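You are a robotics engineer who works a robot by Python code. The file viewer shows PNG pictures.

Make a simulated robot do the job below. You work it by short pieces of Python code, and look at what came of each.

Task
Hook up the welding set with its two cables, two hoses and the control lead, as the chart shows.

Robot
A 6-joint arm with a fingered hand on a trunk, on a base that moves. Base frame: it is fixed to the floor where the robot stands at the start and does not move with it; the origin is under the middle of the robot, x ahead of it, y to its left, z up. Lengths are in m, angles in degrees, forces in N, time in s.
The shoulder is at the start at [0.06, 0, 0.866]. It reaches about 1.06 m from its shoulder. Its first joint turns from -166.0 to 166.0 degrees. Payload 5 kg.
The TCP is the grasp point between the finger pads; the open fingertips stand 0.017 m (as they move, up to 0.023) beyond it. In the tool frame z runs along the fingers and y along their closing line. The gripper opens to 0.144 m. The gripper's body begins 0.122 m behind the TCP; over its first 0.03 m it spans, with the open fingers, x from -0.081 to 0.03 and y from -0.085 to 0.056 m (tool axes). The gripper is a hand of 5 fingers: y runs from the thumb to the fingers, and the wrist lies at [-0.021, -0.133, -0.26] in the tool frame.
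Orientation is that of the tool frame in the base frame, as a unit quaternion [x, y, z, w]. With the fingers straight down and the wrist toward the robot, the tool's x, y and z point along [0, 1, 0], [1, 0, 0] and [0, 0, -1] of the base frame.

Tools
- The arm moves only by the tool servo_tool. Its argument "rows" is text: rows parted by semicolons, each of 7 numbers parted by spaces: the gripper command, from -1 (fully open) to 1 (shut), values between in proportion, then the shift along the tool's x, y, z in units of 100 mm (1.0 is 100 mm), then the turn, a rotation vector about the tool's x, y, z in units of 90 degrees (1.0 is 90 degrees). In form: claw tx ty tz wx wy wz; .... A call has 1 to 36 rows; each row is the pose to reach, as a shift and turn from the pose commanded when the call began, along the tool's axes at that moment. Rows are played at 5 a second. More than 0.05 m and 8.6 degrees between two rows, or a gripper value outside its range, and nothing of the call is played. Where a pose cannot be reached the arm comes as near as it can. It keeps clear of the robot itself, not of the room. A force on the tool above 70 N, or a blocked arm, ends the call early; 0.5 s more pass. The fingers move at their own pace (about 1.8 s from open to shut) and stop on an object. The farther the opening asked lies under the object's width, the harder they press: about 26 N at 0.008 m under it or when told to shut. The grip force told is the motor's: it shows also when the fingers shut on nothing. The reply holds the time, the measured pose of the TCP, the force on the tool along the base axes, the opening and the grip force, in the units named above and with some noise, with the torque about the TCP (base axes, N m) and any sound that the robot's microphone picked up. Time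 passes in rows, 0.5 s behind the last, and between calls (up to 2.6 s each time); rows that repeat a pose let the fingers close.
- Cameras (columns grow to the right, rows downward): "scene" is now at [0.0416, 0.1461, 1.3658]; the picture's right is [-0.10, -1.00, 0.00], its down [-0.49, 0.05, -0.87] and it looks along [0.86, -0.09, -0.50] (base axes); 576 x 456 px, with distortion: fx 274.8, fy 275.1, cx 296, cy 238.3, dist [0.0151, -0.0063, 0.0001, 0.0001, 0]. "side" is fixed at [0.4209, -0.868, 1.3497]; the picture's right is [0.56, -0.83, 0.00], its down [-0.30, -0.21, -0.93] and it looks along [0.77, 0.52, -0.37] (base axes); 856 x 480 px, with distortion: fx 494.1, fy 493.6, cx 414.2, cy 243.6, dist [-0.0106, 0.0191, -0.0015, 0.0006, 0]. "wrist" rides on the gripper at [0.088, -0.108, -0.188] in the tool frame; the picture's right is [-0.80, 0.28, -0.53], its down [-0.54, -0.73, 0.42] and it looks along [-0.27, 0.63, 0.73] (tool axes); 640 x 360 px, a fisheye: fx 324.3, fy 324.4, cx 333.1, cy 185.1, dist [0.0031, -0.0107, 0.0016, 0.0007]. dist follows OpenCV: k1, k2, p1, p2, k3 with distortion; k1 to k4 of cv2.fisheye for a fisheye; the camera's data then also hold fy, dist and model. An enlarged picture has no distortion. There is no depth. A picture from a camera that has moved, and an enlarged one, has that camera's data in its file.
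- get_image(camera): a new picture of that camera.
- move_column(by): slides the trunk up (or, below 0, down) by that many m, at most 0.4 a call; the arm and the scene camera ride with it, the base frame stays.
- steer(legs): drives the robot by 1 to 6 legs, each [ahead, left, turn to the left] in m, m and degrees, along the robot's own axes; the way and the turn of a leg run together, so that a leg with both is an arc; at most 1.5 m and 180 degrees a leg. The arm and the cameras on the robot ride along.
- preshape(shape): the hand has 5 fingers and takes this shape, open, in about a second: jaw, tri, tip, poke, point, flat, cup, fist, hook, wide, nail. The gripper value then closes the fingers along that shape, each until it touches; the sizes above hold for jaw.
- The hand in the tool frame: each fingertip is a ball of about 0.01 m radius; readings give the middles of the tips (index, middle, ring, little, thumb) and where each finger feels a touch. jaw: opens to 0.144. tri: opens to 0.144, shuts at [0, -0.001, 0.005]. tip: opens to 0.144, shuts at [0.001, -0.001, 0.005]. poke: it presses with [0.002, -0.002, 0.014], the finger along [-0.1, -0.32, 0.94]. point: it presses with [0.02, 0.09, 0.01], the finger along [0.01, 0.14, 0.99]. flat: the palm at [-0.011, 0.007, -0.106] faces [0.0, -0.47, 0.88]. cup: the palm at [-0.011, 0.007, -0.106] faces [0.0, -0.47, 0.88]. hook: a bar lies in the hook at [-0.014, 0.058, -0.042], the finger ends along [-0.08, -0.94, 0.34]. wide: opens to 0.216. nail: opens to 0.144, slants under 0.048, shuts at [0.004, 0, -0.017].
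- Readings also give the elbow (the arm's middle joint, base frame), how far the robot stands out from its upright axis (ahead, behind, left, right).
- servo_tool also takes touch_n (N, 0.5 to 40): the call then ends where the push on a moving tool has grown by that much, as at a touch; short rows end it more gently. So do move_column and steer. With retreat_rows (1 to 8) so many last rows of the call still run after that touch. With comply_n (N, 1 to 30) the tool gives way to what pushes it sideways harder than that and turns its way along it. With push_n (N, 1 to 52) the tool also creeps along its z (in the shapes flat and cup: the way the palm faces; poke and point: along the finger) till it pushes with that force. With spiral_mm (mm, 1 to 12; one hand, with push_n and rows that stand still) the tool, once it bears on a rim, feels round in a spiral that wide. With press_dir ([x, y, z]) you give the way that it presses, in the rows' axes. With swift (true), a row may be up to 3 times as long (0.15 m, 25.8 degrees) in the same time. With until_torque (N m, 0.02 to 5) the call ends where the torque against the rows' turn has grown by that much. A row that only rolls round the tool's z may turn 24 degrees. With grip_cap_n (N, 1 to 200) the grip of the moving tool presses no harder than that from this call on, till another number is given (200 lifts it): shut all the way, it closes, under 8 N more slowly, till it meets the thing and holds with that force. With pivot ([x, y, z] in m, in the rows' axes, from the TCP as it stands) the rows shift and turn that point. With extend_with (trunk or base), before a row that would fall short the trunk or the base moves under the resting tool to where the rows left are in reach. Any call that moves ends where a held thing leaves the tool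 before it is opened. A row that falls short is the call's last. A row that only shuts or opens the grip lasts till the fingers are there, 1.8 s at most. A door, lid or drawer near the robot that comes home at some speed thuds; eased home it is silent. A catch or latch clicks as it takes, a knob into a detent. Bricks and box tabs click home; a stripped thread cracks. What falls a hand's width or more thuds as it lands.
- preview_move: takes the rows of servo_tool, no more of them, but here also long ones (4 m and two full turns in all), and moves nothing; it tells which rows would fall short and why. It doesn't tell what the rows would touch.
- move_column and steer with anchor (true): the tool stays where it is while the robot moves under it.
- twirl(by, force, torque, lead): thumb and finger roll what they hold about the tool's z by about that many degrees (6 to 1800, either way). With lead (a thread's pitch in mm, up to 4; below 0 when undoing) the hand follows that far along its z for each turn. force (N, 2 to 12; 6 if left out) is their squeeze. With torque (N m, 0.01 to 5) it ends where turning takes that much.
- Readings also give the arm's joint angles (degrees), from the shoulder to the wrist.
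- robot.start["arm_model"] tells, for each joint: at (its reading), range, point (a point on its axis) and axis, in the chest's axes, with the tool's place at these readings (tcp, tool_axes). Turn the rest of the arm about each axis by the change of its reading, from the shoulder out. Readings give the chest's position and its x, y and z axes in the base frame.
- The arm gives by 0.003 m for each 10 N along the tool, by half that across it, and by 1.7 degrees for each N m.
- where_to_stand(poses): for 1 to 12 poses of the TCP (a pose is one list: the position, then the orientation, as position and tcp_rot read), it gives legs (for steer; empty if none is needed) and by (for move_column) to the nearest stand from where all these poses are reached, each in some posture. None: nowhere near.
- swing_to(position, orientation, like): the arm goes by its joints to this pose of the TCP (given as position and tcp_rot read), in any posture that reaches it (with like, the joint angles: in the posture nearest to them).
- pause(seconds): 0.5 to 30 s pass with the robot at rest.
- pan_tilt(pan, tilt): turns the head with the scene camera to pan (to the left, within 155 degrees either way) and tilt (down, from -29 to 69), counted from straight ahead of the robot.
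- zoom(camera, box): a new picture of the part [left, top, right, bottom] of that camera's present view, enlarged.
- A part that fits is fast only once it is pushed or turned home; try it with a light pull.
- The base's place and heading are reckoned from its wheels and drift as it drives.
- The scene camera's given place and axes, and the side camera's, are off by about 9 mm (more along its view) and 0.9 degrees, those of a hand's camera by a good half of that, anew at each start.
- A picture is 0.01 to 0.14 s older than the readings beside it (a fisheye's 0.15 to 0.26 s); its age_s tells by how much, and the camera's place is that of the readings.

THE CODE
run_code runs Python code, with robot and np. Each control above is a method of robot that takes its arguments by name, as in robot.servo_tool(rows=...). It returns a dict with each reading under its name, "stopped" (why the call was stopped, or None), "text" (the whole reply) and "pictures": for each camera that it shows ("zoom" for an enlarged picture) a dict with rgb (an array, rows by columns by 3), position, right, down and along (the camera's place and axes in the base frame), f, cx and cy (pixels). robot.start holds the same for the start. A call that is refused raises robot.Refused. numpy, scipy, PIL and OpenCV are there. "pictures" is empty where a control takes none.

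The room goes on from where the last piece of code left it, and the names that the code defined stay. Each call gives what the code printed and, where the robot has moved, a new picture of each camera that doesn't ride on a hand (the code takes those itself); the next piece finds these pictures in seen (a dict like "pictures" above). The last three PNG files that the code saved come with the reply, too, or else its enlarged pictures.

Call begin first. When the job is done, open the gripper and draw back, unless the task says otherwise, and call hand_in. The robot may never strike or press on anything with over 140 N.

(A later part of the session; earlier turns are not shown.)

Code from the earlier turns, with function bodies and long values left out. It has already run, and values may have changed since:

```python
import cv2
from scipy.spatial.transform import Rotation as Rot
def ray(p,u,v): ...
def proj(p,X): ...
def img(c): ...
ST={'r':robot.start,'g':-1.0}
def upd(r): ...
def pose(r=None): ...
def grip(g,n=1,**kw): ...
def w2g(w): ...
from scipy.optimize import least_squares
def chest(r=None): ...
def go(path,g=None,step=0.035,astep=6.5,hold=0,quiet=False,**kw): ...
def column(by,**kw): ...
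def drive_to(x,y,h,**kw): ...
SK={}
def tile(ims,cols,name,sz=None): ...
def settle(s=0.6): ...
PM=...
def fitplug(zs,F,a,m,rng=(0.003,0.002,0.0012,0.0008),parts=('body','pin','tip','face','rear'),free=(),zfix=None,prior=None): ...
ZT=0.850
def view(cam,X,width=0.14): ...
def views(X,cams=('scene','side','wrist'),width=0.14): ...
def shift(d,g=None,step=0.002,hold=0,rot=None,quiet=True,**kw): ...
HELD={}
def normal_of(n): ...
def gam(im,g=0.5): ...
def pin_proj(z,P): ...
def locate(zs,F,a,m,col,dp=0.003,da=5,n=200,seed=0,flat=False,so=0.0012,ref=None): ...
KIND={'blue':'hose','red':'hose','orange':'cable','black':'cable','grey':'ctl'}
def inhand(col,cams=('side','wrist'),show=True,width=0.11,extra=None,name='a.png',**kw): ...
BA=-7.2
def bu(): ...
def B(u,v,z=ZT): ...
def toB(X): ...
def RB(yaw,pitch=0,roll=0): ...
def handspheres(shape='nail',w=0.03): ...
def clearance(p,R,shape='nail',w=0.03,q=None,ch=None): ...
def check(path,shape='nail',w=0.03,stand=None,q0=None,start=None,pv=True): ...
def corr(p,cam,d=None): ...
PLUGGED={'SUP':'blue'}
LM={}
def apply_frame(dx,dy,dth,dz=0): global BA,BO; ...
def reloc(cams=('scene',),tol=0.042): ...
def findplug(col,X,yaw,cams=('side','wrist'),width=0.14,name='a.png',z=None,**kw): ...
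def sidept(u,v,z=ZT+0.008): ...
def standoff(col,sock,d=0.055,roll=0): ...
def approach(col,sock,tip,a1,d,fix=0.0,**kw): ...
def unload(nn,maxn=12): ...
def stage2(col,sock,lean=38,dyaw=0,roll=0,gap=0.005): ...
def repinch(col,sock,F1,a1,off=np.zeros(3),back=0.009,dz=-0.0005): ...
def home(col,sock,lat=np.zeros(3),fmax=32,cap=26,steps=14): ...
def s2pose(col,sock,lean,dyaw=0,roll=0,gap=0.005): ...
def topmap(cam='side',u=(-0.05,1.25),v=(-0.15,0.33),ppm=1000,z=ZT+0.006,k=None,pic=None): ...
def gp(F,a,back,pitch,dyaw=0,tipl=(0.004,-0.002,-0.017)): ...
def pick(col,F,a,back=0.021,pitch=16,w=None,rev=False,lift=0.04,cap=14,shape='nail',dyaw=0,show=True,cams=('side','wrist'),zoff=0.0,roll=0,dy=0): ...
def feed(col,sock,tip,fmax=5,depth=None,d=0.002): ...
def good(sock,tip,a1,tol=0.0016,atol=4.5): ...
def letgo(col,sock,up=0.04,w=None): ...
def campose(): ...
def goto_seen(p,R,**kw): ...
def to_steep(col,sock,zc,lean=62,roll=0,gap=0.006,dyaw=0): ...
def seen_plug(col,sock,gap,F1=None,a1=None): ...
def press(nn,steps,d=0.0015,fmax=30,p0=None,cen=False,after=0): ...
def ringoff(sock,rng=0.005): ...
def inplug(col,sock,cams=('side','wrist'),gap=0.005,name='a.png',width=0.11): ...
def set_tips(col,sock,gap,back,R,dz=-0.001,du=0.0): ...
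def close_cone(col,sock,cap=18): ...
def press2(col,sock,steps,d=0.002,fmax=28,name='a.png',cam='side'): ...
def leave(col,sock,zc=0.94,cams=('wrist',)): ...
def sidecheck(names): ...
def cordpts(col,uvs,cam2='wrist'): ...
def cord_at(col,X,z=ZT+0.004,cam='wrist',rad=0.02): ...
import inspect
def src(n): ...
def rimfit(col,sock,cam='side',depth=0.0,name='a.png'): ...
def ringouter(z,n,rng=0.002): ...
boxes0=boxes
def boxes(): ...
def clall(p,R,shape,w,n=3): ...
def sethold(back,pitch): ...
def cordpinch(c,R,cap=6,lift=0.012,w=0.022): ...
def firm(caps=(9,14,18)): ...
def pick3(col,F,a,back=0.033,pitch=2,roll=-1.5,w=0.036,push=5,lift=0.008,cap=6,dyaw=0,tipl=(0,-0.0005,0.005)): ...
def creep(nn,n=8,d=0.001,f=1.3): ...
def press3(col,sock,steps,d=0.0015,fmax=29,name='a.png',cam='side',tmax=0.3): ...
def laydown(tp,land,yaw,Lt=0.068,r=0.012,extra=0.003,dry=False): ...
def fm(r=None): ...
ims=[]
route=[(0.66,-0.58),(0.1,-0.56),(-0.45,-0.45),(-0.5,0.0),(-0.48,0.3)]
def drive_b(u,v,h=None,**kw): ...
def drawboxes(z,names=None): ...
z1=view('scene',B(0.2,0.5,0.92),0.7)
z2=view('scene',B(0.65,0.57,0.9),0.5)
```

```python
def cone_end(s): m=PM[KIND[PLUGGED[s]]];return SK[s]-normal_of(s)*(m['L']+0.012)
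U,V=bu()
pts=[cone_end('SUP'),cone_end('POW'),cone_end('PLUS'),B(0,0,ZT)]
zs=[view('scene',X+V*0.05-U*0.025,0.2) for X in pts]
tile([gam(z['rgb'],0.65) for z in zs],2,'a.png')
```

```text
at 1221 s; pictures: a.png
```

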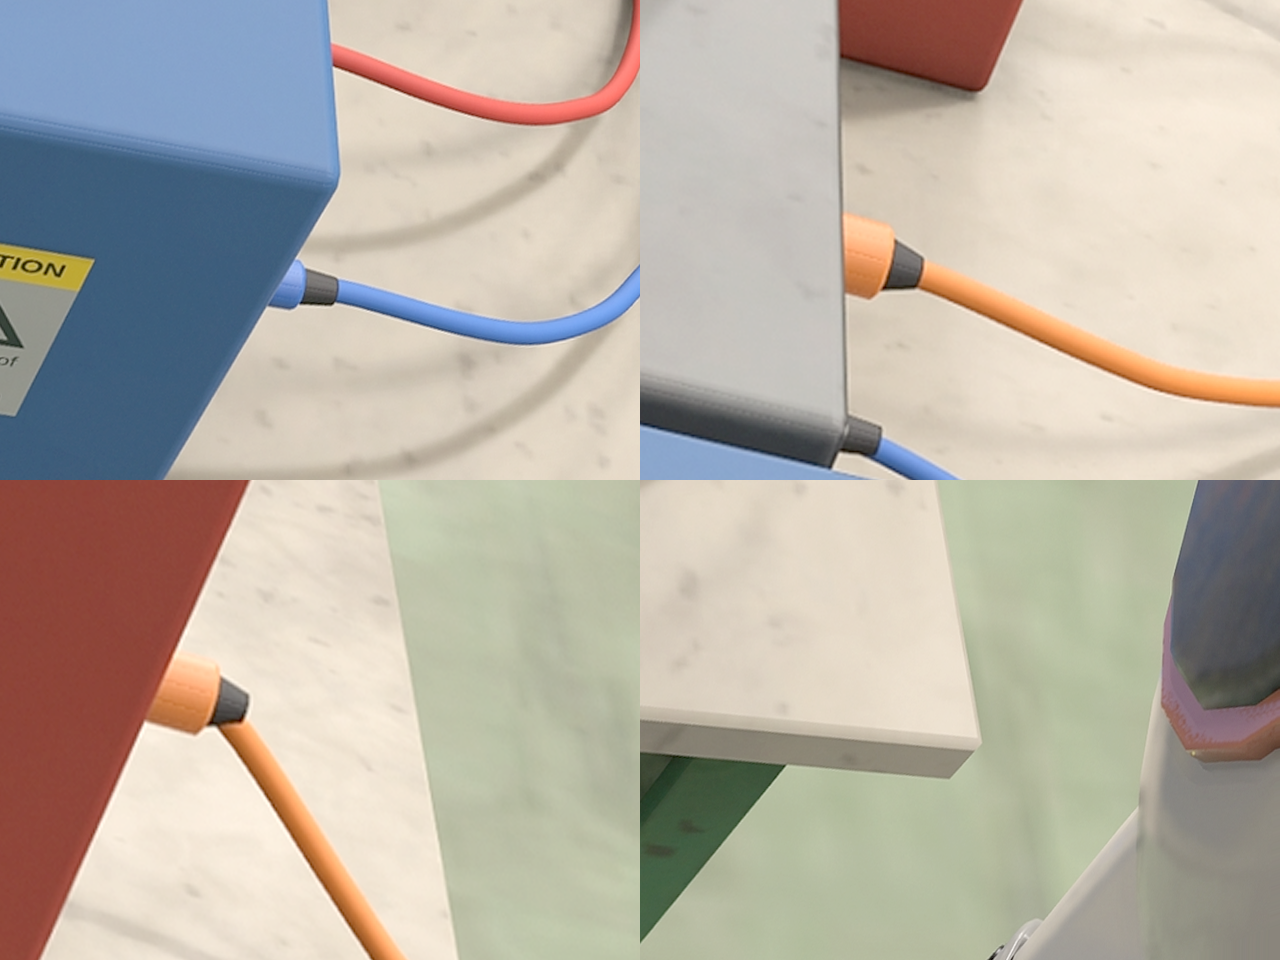

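```python
def reloc_pts(obs):
    cc=B(0.6,0.2,0)
    def f(x):
        M=Rot.from_euler('z',x[2]).as_matrix();res=[]
        for z,X,uv,w in obs:
            Y=M@(X-cc)+cc+[x[0],x[1],0];res+=list((pin_proj(z,Y)-uv)*np.linalg.norm(Y-z['position'])/z['f']*1000*w)
        return np.array(res)
    s=least_squares(f,np.zeros(3),x_scale=0.01);print((s.x[:2]*1000).round(1),np.degrees(s.x[2]).round(2),s.fun.round(1));return s.x
x=reloc_pts([(zs[0],pts[0],(337,291),1),(zs[1],pts[1],(922-640,271),1),(zs[1],cone_end('WIN'),(879-640,439),1),(zs[2],pts[2],(247,706-480),1),(zs[3],pts[3],(978-640,738-480),0.3)])
apply_frame(*x)
X,Y,H=ST['r']['robot x, y, heading'];print('at',toB([X,Y,0])[:2].round(3),round(H-BA,1))
z1=view('scene',B(0.2,0.5,0.92),0.7);z2=view('scene',B(0.45,0.6,1.1),0.9)
tile([drawboxes(z1),drawboxes(z2)],2,'a.png')
tile([topmap('scene',u=(-0.1,1.1),v=(0.4,0.8),z=ZT+0.008)],1,'b.png')
```

```text
[-34.7  70.7] 2.43 [ 0.2 -1.4  0.4 -1.4 -0.  -0.2 -1.4  3.7  1.1  1. ]
at [-0.466  0.312] 15.0
at 1221 s; pictures: a.png, b.png
```

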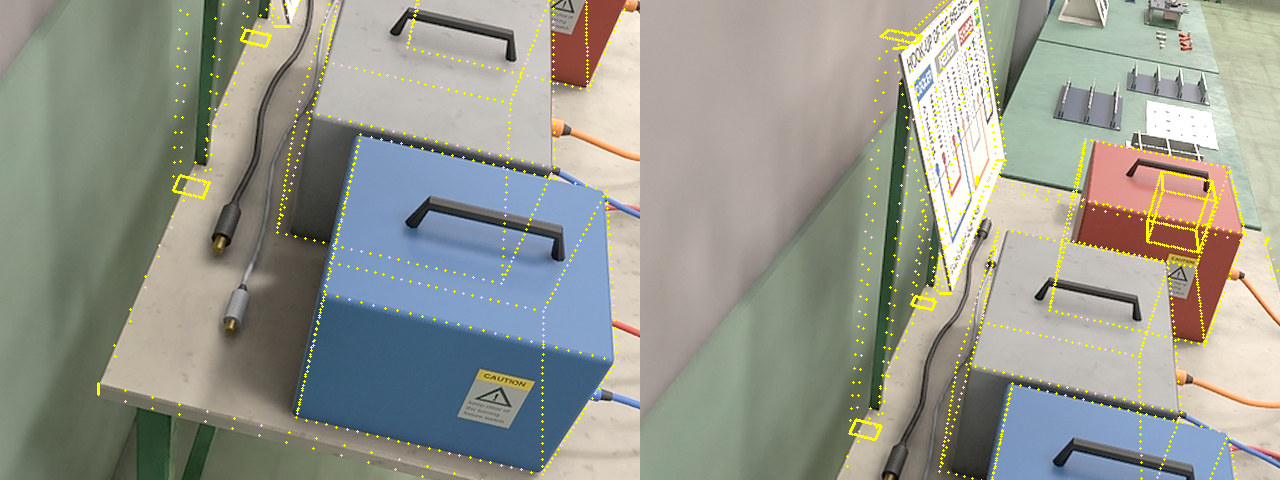

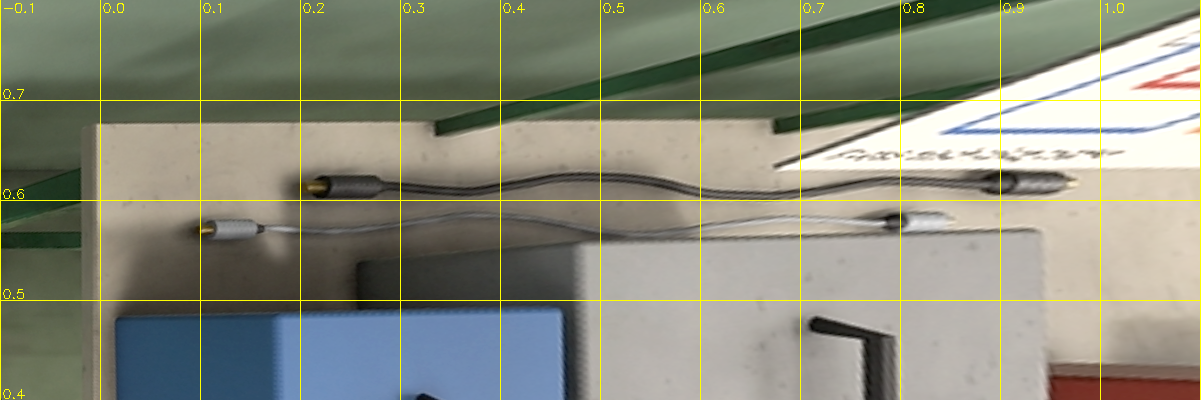

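```python
z=view('scene',B(0.1,0.78,0.0),1.2);im=np.ascontiguousarray(gam(z['rgb'],0.55)).copy()
for v,c in((0.72,(255,0,0)),(0.78,(255,255,0)),(0.84,(0,255,255))):
    for u in np.arange(-0.5,1.5,0.04):
        p_=proj(z,B(u,v,0));cv2.circle(im,(int(p_[0]),int(p_[1])),1,c,-1)
tile([im,gam(z['rgb'],0.55)],2,'a.png')
```

```text
at 1221 s; pictures: a.png
```

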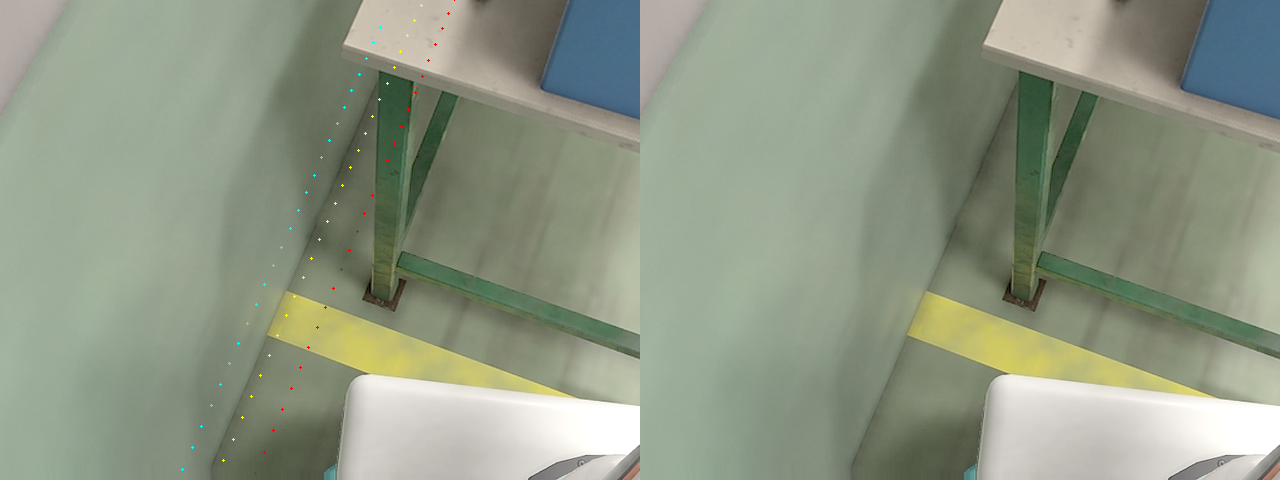

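```python
src0=inspect.getsource(boxes0).replace("def boxes()","def boxes0()").replace("B(0.5,0.83,1.2)","B(0.5,0.848,1.2)").replace("0.218,0.275,1.04","0.218,0.26,1.04").replace("0.158,0.255,1.05","0.158,0.26,1.05").replace("B(u,0.685,1.1),M,np.array([0.015,0.02,0.3])","B(u-0.008,0.675,1.1),M,np.array([0.013,0.013,0.3])")
exec(src0)
X,Y,H=ST['r']['robot x, y, heading'];c=chest()[0]
for cz in (1.0,1.15):
    st=(c[0],c[1],H,cz);print('chest',cz)
    check([(B(-0.02,0.45,1.25),RB(60,10)),(B(0.1,0.575,1.1),RB(8,12)),(B(0.17,0.575,0.9),RB(4,12)),(B(0.17,0.575,0.845),RB(4,12)),(B(0.0,0.575,0.86),RB(4,12)),(B(-0.06,0.56,1.0),RB(20,12)),(B(-0.08,0.56,1.05),RB(100,6,15)),(B(-0.04,0.575,0.95),RB(180,6,25)),(B(-0.04,0.575,0.86),RB(180,6,25))],'tri',stand=st)
```

```text
chest 1.0
[-0.02  0.45  1.25] [-13. -23.  95. -55.  96.  31.] min|j6| 91 maxj4 95 (0.179, 'index', 'cooler handle') 
[0.1   0.575 1.1  ] [-26.  18.  74. -80. 124.  82.] min|j6| 97 maxj4 96 (0.017, 'wrist', 'wall') 
[0.17  0.575 0.9  ] [-22.  34.  79. -67.  99. 106.] min|j6| 99 maxj4 79 (0.011, 'wrist', 'wall') 
[0.17  0.575 0.845] [-22.  37.  82. -65.  93. 113.] min|j6| 93 maxj4 82 (0.011, 'wrist', 'wall') 
[-0.     0.575  0.86 ] [-34.  18. 109. -61.  92. 126.] min|j6| 91 maxj4 109 (0.011, 'wrist', 'wall') 
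[-0.06  0.56  1.  ] [-40.  -5. 115. -69. 103. 105.] min|j6| 93 maxj4 115 (0.017, 'wrist', 'wall') 
[-0.08  0.56  1.05] [-16. -20. 117. -23.  71.   4.] min|j6| 70 maxj4 122 (0.056, 'index', 'cooler') 
[-0.04   0.575  0.95 ] [-14.   8. 103.  -9.  82. -89.] min|j6| 69 maxj4 116 (0.045, 'curled', 'cooler') 
[-0.04   0.575  0.86 ] [-14.  13. 109.  -3.  68. -87.] min|j6| 68 maxj4 109 (0.04, 'curled', 'table') 
chest 1.15
[-0.02  0.45  1.25] [-13. -28. 121. -50.  73.  49.] min|j6| 67 maxj4 121 (0.179, 'index', 'cooler handle') 
[0.1   0.575 1.1  ] [-26.  21.  91. -68. 101. 106.] min|j6| 76 maxj4 120 (0.017, 'wrist', 'wall') 
[0.17  0.575 0.9  ] [-22.  45.  83. -63.  83. 123.] min|j6| 83 maxj4 91 (0.011, 'wrist', 'wall') 
[0.17  0.575 0.845] [-22.  50.  83. -63.  79. 128.] min|j6| 79 maxj4 83 (0.011, 'wrist', 'wall') 
[-0.     0.575  0.86 ] [-34.  34. 111. -58.  74. 144.] min|j6| 74 maxj4 111 (0.011, 'wrist', 'wall') 
[-0.06  0.56  1.  ] [-40.   6. 126. -62.  80. 128.] min|j6| 74 maxj4 126 (0.017, 'wrist', 'wall') 
[-0.08  0.56  1.05] [-16. -14. 134. -16.  44.  14.] min|j6| 43 maxj4 137 (0.056, 'index', 'cooler') 
[-0.04   0.575  0.95 ] [-14.  18. 112.   2.  59. -87.] min|j6| 43 maxj4 132 (0.045, 'curled', 'cooler') 
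[-0.04   0.575  0.86 ] [-14.  28. 114.   9.  46. -89.] min|j6| 46 maxj4 114 (0.04, 'curled', 'table')
at 1221 s; pictures: none, as the robot has not moved
```

```python
upd(robot.preshape(shape='nail'));grip(w2g(0.022),3,grip_cap_n=200);settle();ST['cmd']=pose()
path=[(B(-0.02,0.42,1.4),RB(70,10))];check(path);go(path,step=0.03,astep=6,quiet=True)
column(1.0-chest()[0][2]);settle();ST['cmd']=pose();print(toB(pose()[0]))
Rc=RB(7,10,3)
path=[(B(0.03,0.55,1.13),RB(25,12,5)),(B(0.12,0.572,1.02),Rc),(B(0.17,0.572,0.93),Rc)];check(path+[(B(0.19,0.571,0.845),Rc)])
r=go(path,step=0.015,astep=4,quiet=True,touch_n=6);print(r['stopped']);settle(1)
zs=views(B(0.14,0.571,0.86),('scene','wrist'),0.16);tile([gam(z['rgb'],0.6) for z in zs]+[img('wrist')['rgb']],2,'a.png')
```

```text
[-0.02  0.42  1.4 ] [ -3. -28. 103. -40.  83.  18.] min|j6| 77 maxj4 103 (0.258, 'camera', 'wall') 
every row is in reach
[0.2284, -0.1356, 1.0003] None
[-0.0212  0.4204  1.2205]
[0.03 0.55 1.13] [-27.  -2.  93. -68. 107.  76.] min|j6| 85 maxj4 104 (0.093, 'index', 'cooler') 
[0.12  0.572 1.02 ] [-24.  21.  80. -69. 111.  92.] min|j6| 107 maxj4 91 (0.029, 'index', 'cooler') 
[0.17  0.572 0.93 ] [-21.  31.  78. -65.  99.  99.] min|j6| 99 maxj4 80 (0.016, 'palm', 'cooler') 
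[0.19  0.571 0.845] [-20.  38.  80. -62.  89. 107.] min|j6| 89 maxj4 80 (0.014, 'palm', 'cooler') 
every row is in reach
None
at 1250 s; pictures: scene, side, a.png
```

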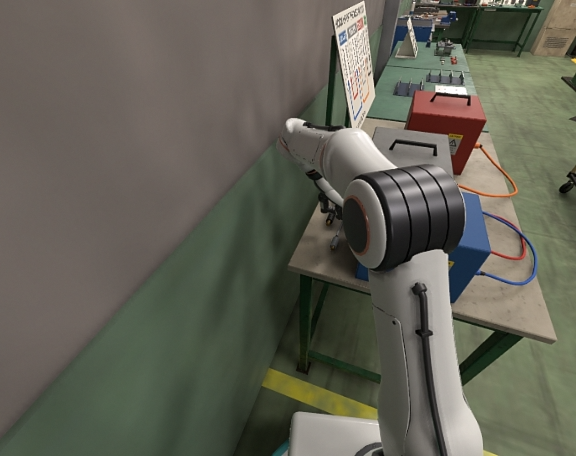

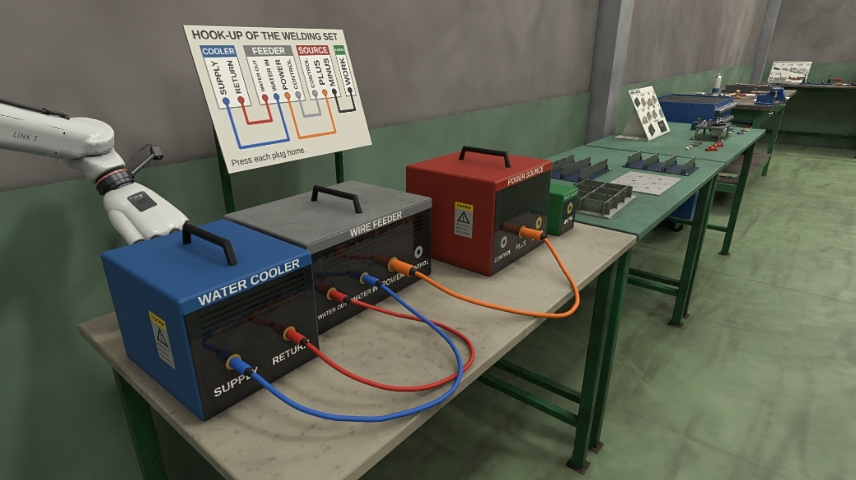

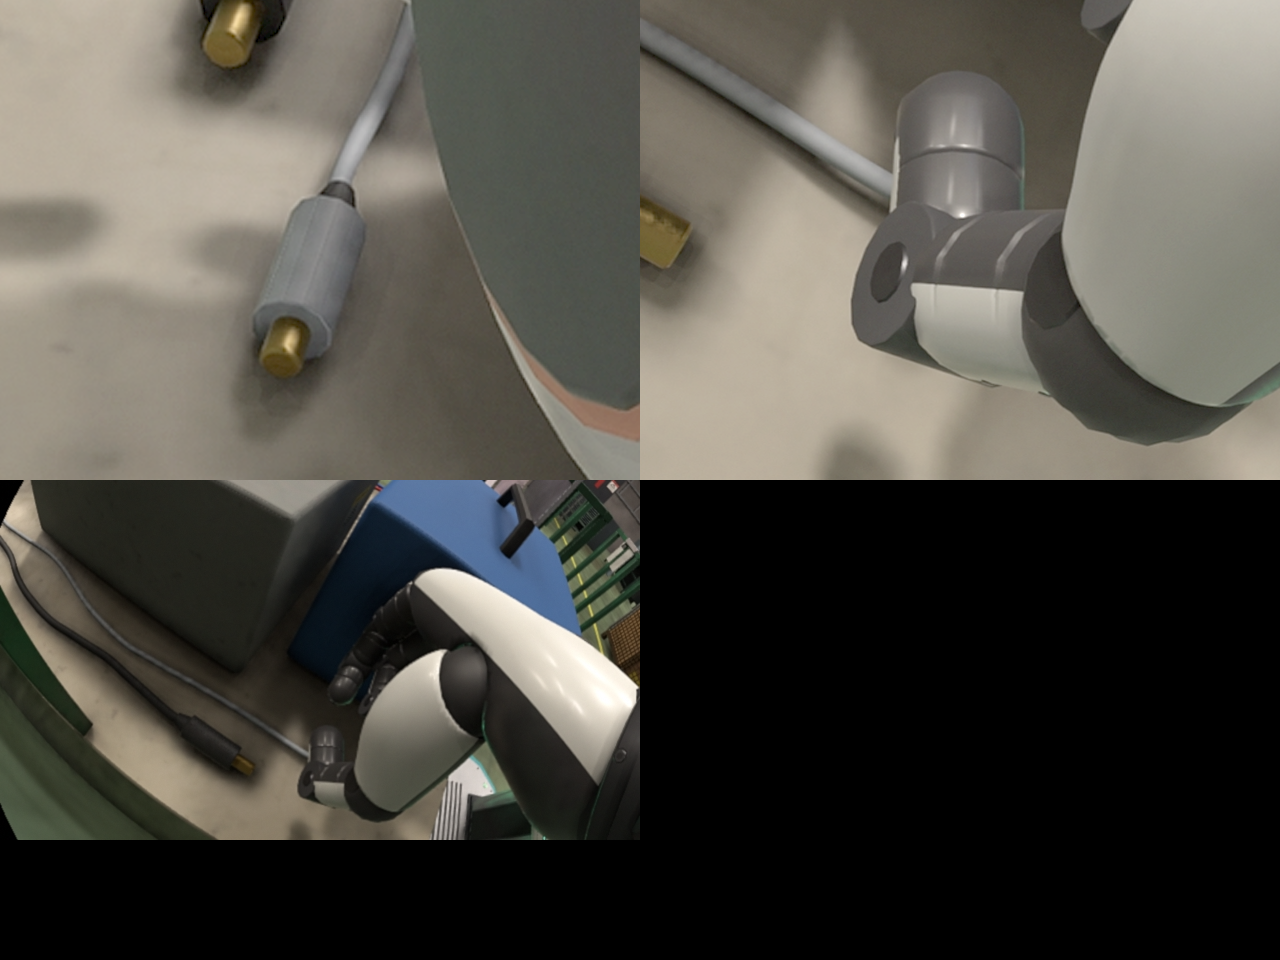

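```python
def onzp(z,u,v,h): o,d=ray(z,u,v);return o+d*((h-o[2])/d[2])
print('wrist',toB(onzp(zs[1],660-640,41,0.8538)),toB(onzp(zs[1],770-640,110,0.855)),toB(onzp(zs[1],885-640,183,0.8565)))
print('scene',toB(onzp(zs[0],407,30,0.855)),toB(onzp(zs[0],378,108,0.8565)),toB(onzp(zs[0],345,180,0.859)),'tip',toB(onzp(zs[0],281,361,0.86)))
Fk,ak=findplug('black',B(0.248,0.613,0),180,cams=('scene','wrist'))
```

```text
wrist [0.2268 0.5662 0.8538] [0.1962 0.5666 0.855 ] [0.1628 0.5674 0.8565]
scene [0.2314 0.5692 0.855 ] [0.1966 0.5691 0.8565] [0.1643 0.5703 0.859 ] tip [0.0962 0.5696 0.86  ]
black [0.2153 0.6098 0.8626] yaw 180.9 pitch -1.0 (array([0.35, 0.41]), array([-1.5, -0. ]))
at 1250 s; pictures: a.png
```

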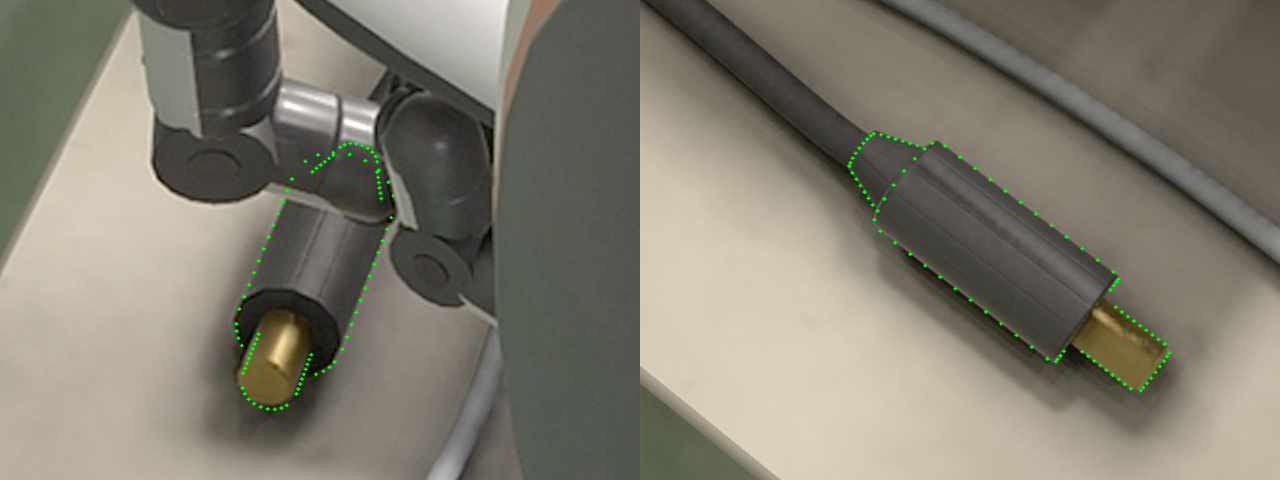

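```python
ok=cordpinch(B(0.179,0.5672,0),RB(6,10,2.5),cap=6,w=0.02,lift=0.006)
if ok:
    z0=pose()[0][2]
    path=[(B(0.135,0.585,z0),RB(12,12,3)),(B(0.092,0.625,z0),RB(24,14,4))];check(path)
    r=go(path,step=0.005,astep=2,touch_n=4,quiet=True);print(r['stopped']);settle()
    tile([gam(z['rgb'],0.6) for z in views(B(0.1,0.61,0.86),('scene','wrist'),0.3)],2,'a.png')
```

```text
err [ 0.3418 -0.7301  0.2063] [ 0.35 -0.02 -0.33]
down to -0.5 mm [0.73, 2.61, 1.53] [[0.0022, 0.0199, -0.0064], None, None, None, None]
shut 0.0 5.4 [[0.0035, 0.0092, -0.0062], None, None, None, None]
lifted 0.0 2.7 [-0.12, -0.18, -0.28] None
[0.135 0.585 0.849] [-24.  29.  94. -62.  82. 114.] min|j6| 82 maxj4 94 (0.017, 'palm', 'cooler') 
[0.092 0.625 0.849] [-30.  22. 103. -62.  72. 117.] min|j6| 72 maxj4 103 (0.018, 'wrist', 'wall') 
every row is in reach
None
at 1266 s; pictures: scene, side, a.png
```

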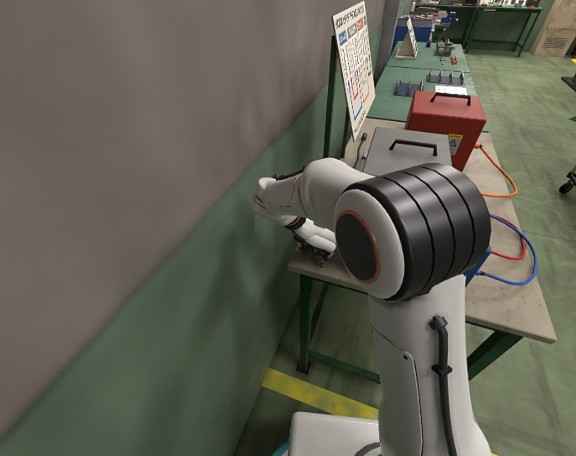

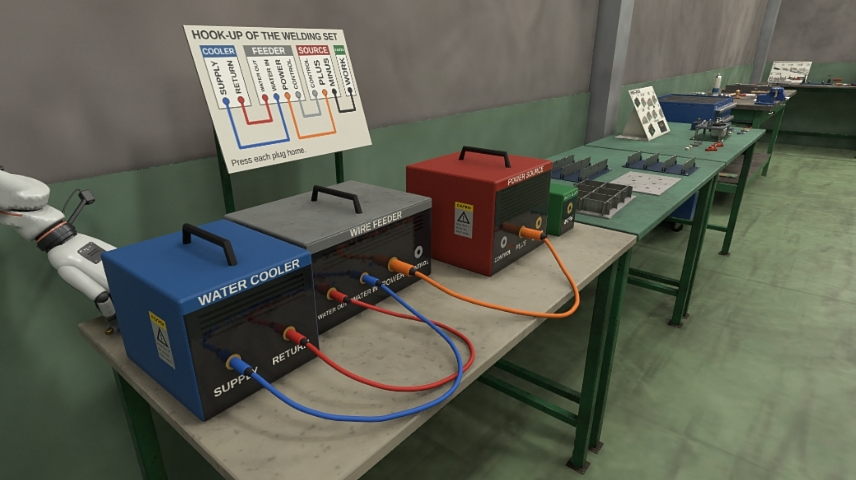

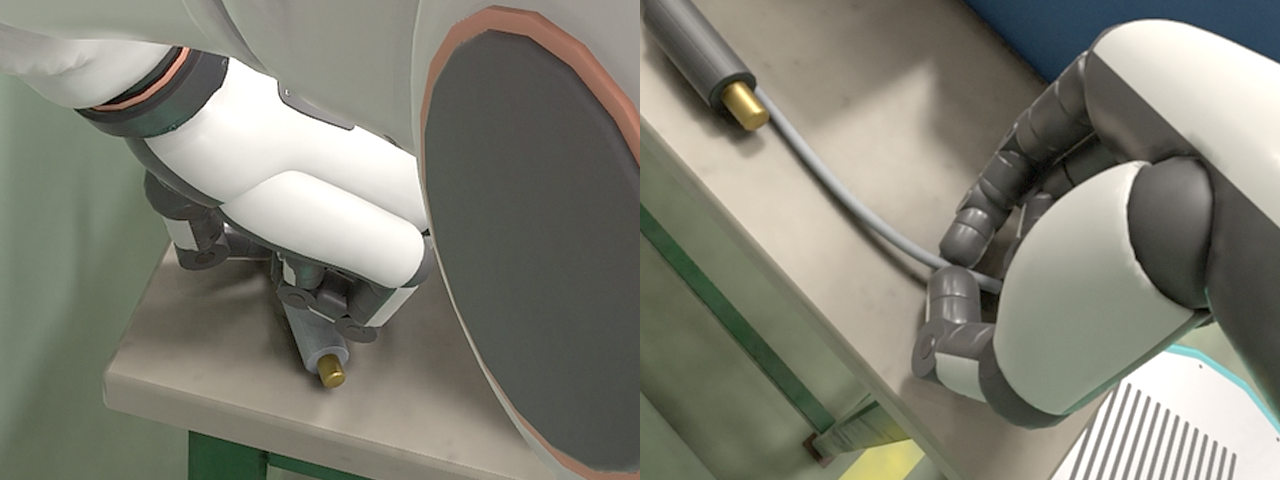

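```python
def tcp_for(X,R,tipl=(0.004,-0.002,-0.017)): return np.array(X)-R.apply(tipl)
R1_=RB(8,6,14);R2_=RB(-20,2,18)
path=[(tcp_for(B(0.095,0.622,ZT+0.024),R1_),R1_),(tcp_for(B(0.098,0.614,ZT+0.022),R2_),R2_)];check(path)
r=go(path,step=0.005,astep=2.5,touch_n=4,quiet=True);print(r['stopped']);settle()
tile([gam(z['rgb'],0.6) for z in views(B(0.1,0.61,0.86),('scene','wrist'),0.3)],2,'a.png')
```

```text
[0.093 0.624 0.857] [-24.  26.  93. -48.  83. 108.] min|j6| 77 maxj4 98 (0.022, 'wrist', 'wall') 
[0.096 0.618 0.855] [-20.  31.  85. -41.  95. 121.] min|j6| 88 maxj4 90 (0.031, 'wrist', 'wall') 
every row is in reach
None
at 1271 s; pictures: scene, side, a.png
```

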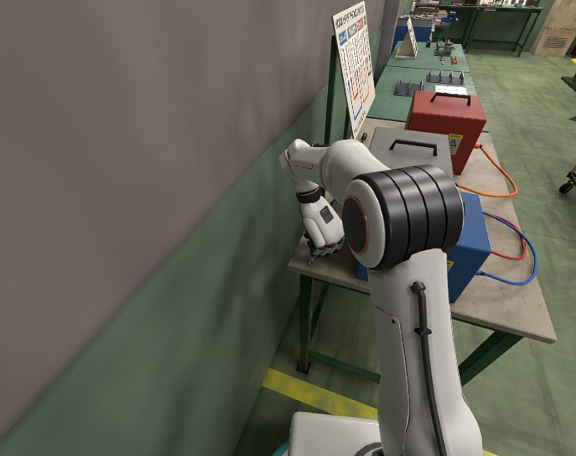

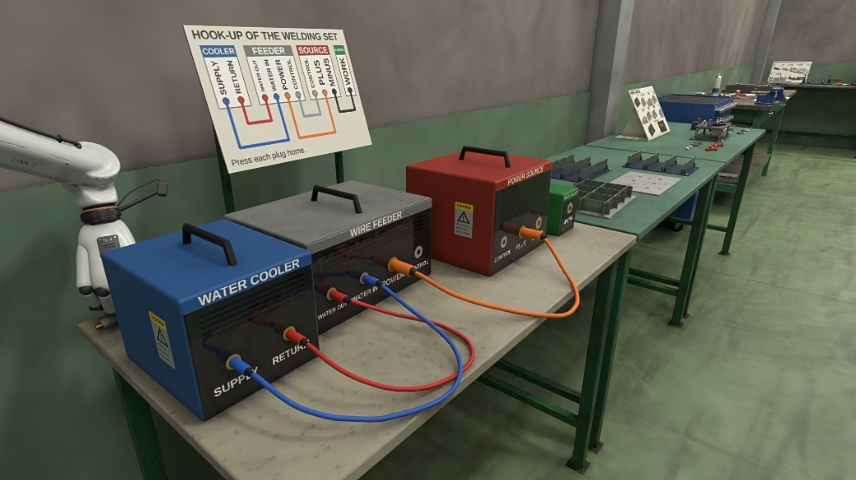

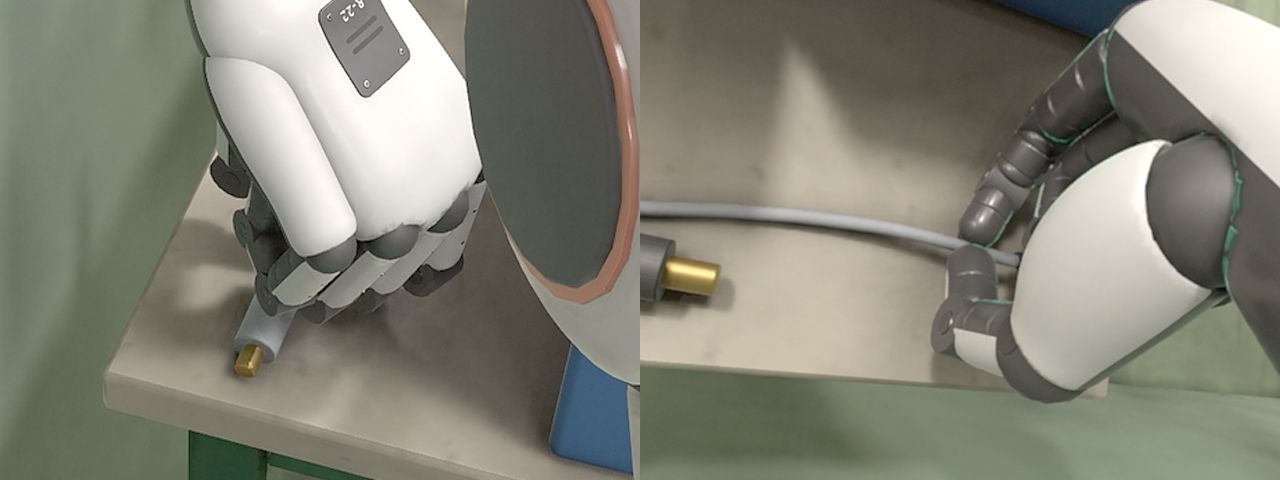

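```python
U,V=bu()
shift(V*0.008-U*0.004,step=0.003);r=shift([0,0,-0.004],step=0.002,touch_n=2.5)
grip(w2g(0.018),3,grip_cap_n=200);settle(0.5)
shift([0,0,0.07],step=0.01,touch_n=6);settle();ST['cmd']=pose()
path=[(B(0.02,0.6,1.02),RB(20,8,15)),(B(-0.05,0.58,1.08),RB(90,6,12))];check(path);r=go(path,step=0.02,astep=5,quiet=True);
upd(robot.preshape(shape='tri'));grip(w2g(0.032),3);settle();ST['cmd']=pose()
Rg=RB(168,5,2);path=[(B(0.02,0.635,0.97),Rg),(B(0.05,0.638,0.93),Rg)];check(path+[(B(0.05,0.635,0.868),Rg)],'tri',0.032)
r=go(path,step=0.015,astep=5,quiet=True,touch_n=6);print(r['stopped']);settle(1)
zs=views(B(0.045,0.635,0.86),('scene','wrist','side'),0.12);tile([gam(z['rgb'],0.6) for z in zs],2,'a.png')
```

```text
[0.02 0.6  1.02] [-27.   3.  99. -52.  95.  89.] min|j6| 95 maxj4 99 (0.037, 'wrist', 'wall') 
[-0.05  0.58  1.08] [-21. -17. 111. -31.  73.  19.] min|j6| 73 maxj4 111 (0.046, 'curled', 'cooler') 
every row is in reach
[0.02  0.635 0.97 ] [ -7.   8. 104.  19.  68. -91.] min|j6| 57 maxj4 113 (0.068, 'curled', 'cooler') 
[0.05  0.638 0.93 ] [ -6.  14. 101.  22.  64. -94.] min|j6| 64 maxj4 103 (0.044, 'wrist', 'cooler handle') 
[0.05  0.635 0.868] [ -6.  18. 106.  29.  57. -99.] min|j6| 57 maxj4 106 (-0.003, 'wrist', 'cooler') 
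every row is in reach
None
at 1298 s; pictures: scene, side, a.png
```

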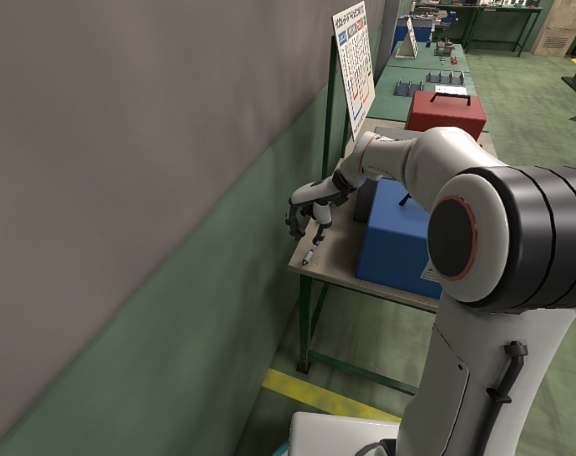

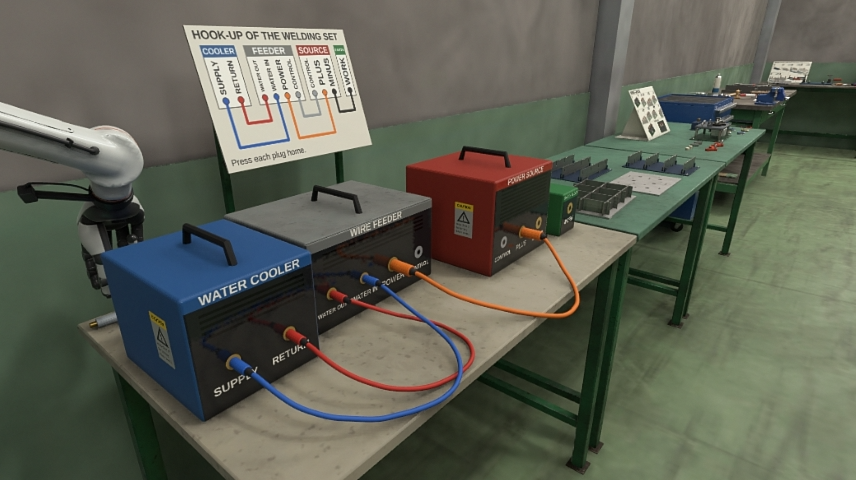

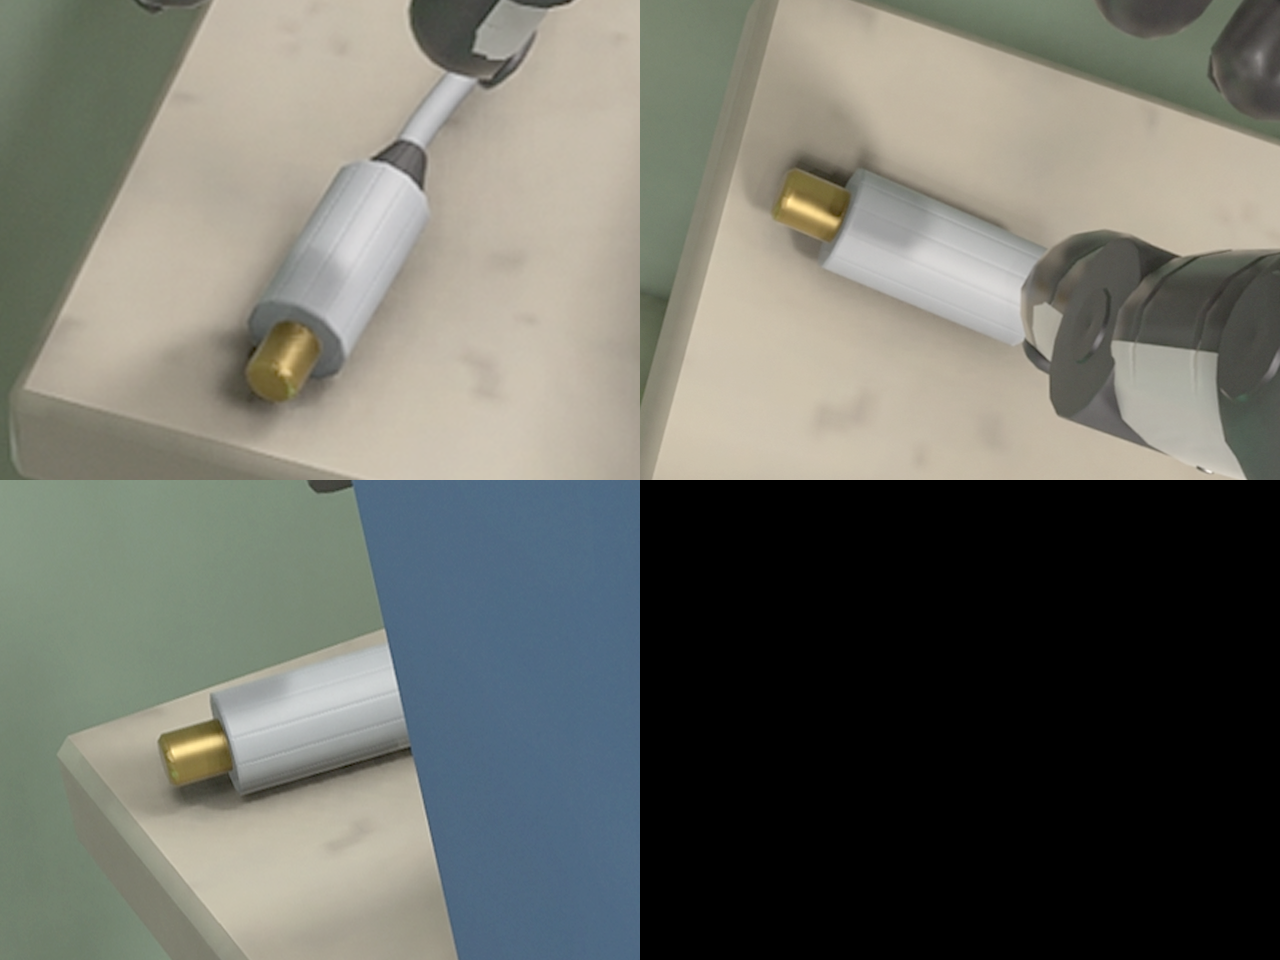

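```python
PM['ctl']=dict(r=0.0099,L=0.042,rp=0.005,Lp=0.012,c0=0.006,c1=0.0038,Lc=0.012)
Fg=onzp(zs[1],838-640,220,ZT+0.0098);print(toB(Fg))
ag=Rot.from_euler('z',168+BA,degrees=True).apply([1,0,0])
Fg,ag,q=locate(zs[:2],Fg,ag,PM['ctl'],'grey',flat=True);print(toB(Fg),q)
for z in zs[:2]: z.pop('off',None)
for zz in ([zs[1]],[zs[0]],zs[:2]):
    F2,a2,m2,q=fitplug(zz,Fg,ag,PM['ctl'],free=('r','L','rp','Lp'),zfix=ZT+0.0097);print(toB(F2),np.degrees(np.arctan2(a2[1],a2[0]))-BA,{k:round(v*1000,1) for k,v in m2.items()},q)
F,a=findplug('grey',Fg-ag*0.021,168,cams=('scene','wrist'),width=0.12)
```

```text
[0.0217 0.6316 0.8598]
[0.0224 0.6325 0.8588] (array([0.3 , 0.36]), array([0.5, 1.3]))
[0.0215 0.6324 0.8597] 174.29499103299221 {'r': np.float64(9.8), 'L': np.float64(42.0), 'rp': np.float64(5.2), 'Lp': np.float64(11.1), 'c0': 6.0, 'c1': 3.8, 'Lc': 12.0} (97, 0.9381443298969072)
[0.0193 0.6315 0.8597] 174.2045992198267 {'r': np.float64(9.6), 'L': np.float64(41.0), 'rp': np.float64(5.3), 'Lp': np.float64(10.7), 'c0': 6.0, 'c1': 3.8, 'Lc': 12.0} (103, 0.9611650485436893)
[0.0212 0.6322 0.8597] 172.89957068175292 {'r': np.float64(9.6), 'L': np.float64(42.1), 'rp': np.float64(5.3), 'Lp': np.float64(10.9), 'c0': 6.0, 'c1': 3.8, 'Lc': 12.0} (141, 0.7588652482269503)
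grey [0.0219 0.6319 0.8607] yaw 175.3 pitch 2.0 (array([0.3 , 0.32]), array([0.2, 2. ]))
at 1298 s; pictures: a.png
```

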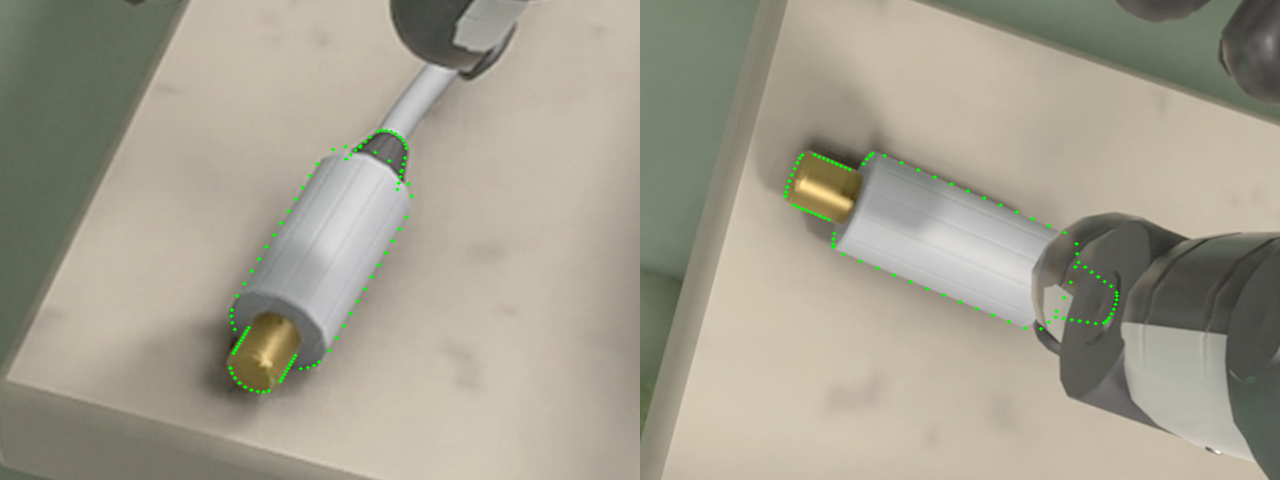

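```python
PM['ctl']=dict(r=0.0097,L=0.042,rp=0.0052,Lp=0.011,c0=0.0062,c1=0.0038,Lc=0.012)
F=B(0.0215,0.6323,ZT+0.0097);a=Rot.from_euler('z',174+BA,degrees=True).apply([1,0,0])
Rg=RB(171,3,0);pg=F-a*0.026+[0,0,0.003]-Rg.apply([0,-0.0005,0.005])
check([(pg,Rg)],'tri',0.032)
r=go((pg+[0,0,0.02],Rg),step=0.005,touch_n=3,quiet=True);print(r['stopped']);settle()
Wc=pose()[0]+pose()[1].apply([-0.021,-0.11,-0.22])
tile([gam(z['rgb'],0.6) for z in views(Wc-[0,0,0.03],('scene','side'),0.35)],2,'a.png')
```

```text
[0.048 0.63  0.868] [  -4.   17.  107.   31.   57. -106.] min|j6| 57 maxj4 107 (-0.008, 'wrist', 'cooler') 
every row is in reach
None
at 1301 s; pictures: scene, side, a.png
```

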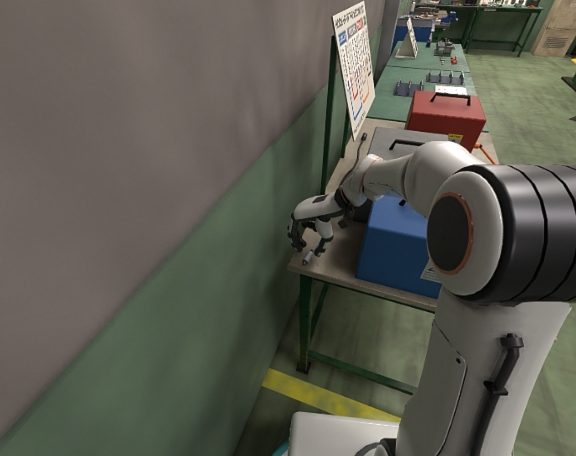

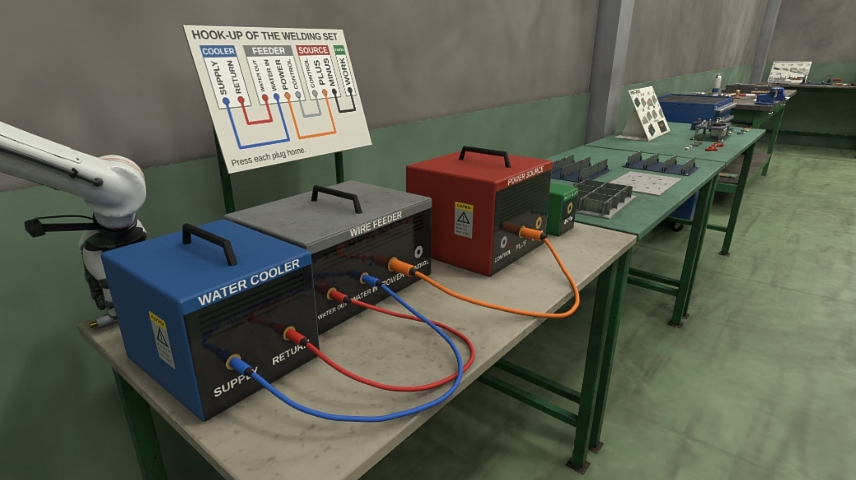

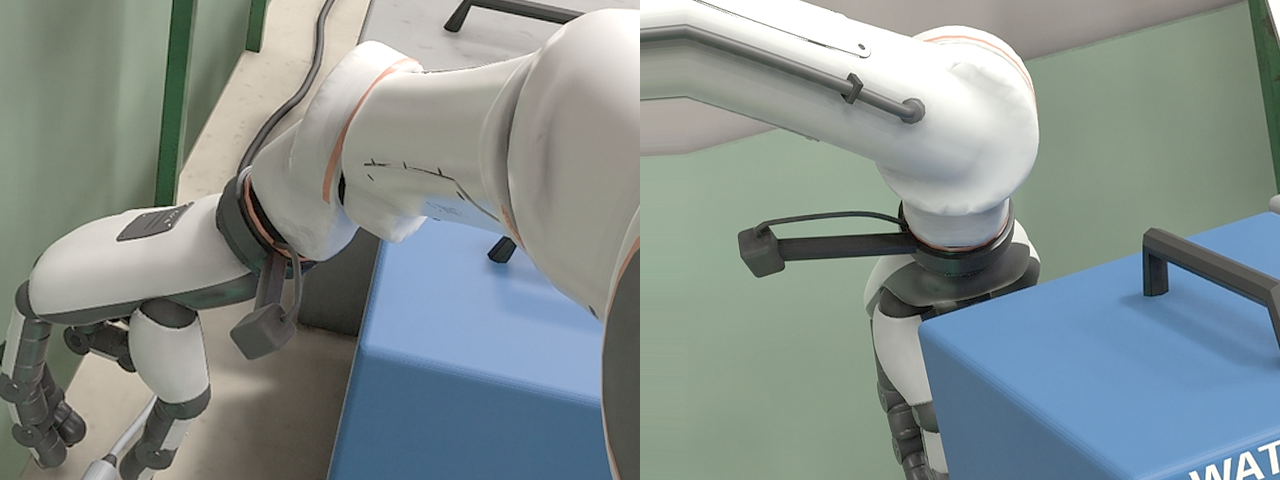

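```python
ok=pick3('grey',F,a,back=0.0255,pitch=3,roll=-1,w=0.031,push=7,lift=0.005,cap=6,dyaw=-2)
if ok:
    firm((10,15,20))
    inhand('grey',cams=('scene','wrist'),show=False,width=0.11);tile(HELD['ims']+[HELD['i0']],2,'a.png');print(ST['r']['fingertips'])
```

```text
err [-0.8262 -0.0616  1.0989] [ 0.25 -0.25  0.22]
down to -0.6 mm [0.23, 0.44, 1.26] [None, None, None, None, [0.0053, -0.0306, 0.0181]]
shut 0.0156 6.0 [[0.0116, 0.0082, 0.0068], [-0.012, 0.0094, 0.0072], None, None, [0.0029, -0.0185, 0.0124]] [[0.0116, 0.0153, 0.0065], [-0.0127, 0.0183, 0.0043], [-0.0365, -0.0088, -0.0916], [-0.0516, -0.0078, -0.0996], [0.0003, -0.0199, 0.0039]] [-0.6, -2.4, 6.8] -0.4011014374576405
lifted 0.0155 5.6 [-0.15, -0.03, -0.31] [[0.013, 0.008, 0.0063], [-0.0118, 0.0105, 0.0073], None, None, [-0.0002, -0.0112, 0.0061]]
10 0.013 10.0 [[0.0119, 0.0079, 0.0068], [-0.0119, 0.0097, 0.0071], None, None, [0.0014, -0.0109, 0.0064]]
15 0.0122 14.2 [[0.0126, 0.0086, 0.0067], [-0.0116, 0.0088, 0.0068], None, None, [0.0006, -0.0117, 0.0064]]
20 0.0117 20.3 [[0.0118, 0.0081, 0.0068], [-0.0123, 0.0094, 0.0075], None, None, [0.0003, -0.0113, 0.0064]]
in hand [ 0.0248 -0.001   0.011 ] [ 0.9966 -0.0692  0.0451] world [0.7448 0.144  0.8602] yaw 171.5 pitch 0.7 (array([0.37, 0.36]), array([1.6, 1.4]))
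[[0.0128, 0.0147, 0.0061], [-0.0119, 0.0165, 0.0046], [-0.0365, -0.0057, -0.0927], [-0.0516, -0.0078, -0.0996], [0.0001, -0.0191, 0.0038]]
at 1315 s; pictures: scene, side, a.png
```

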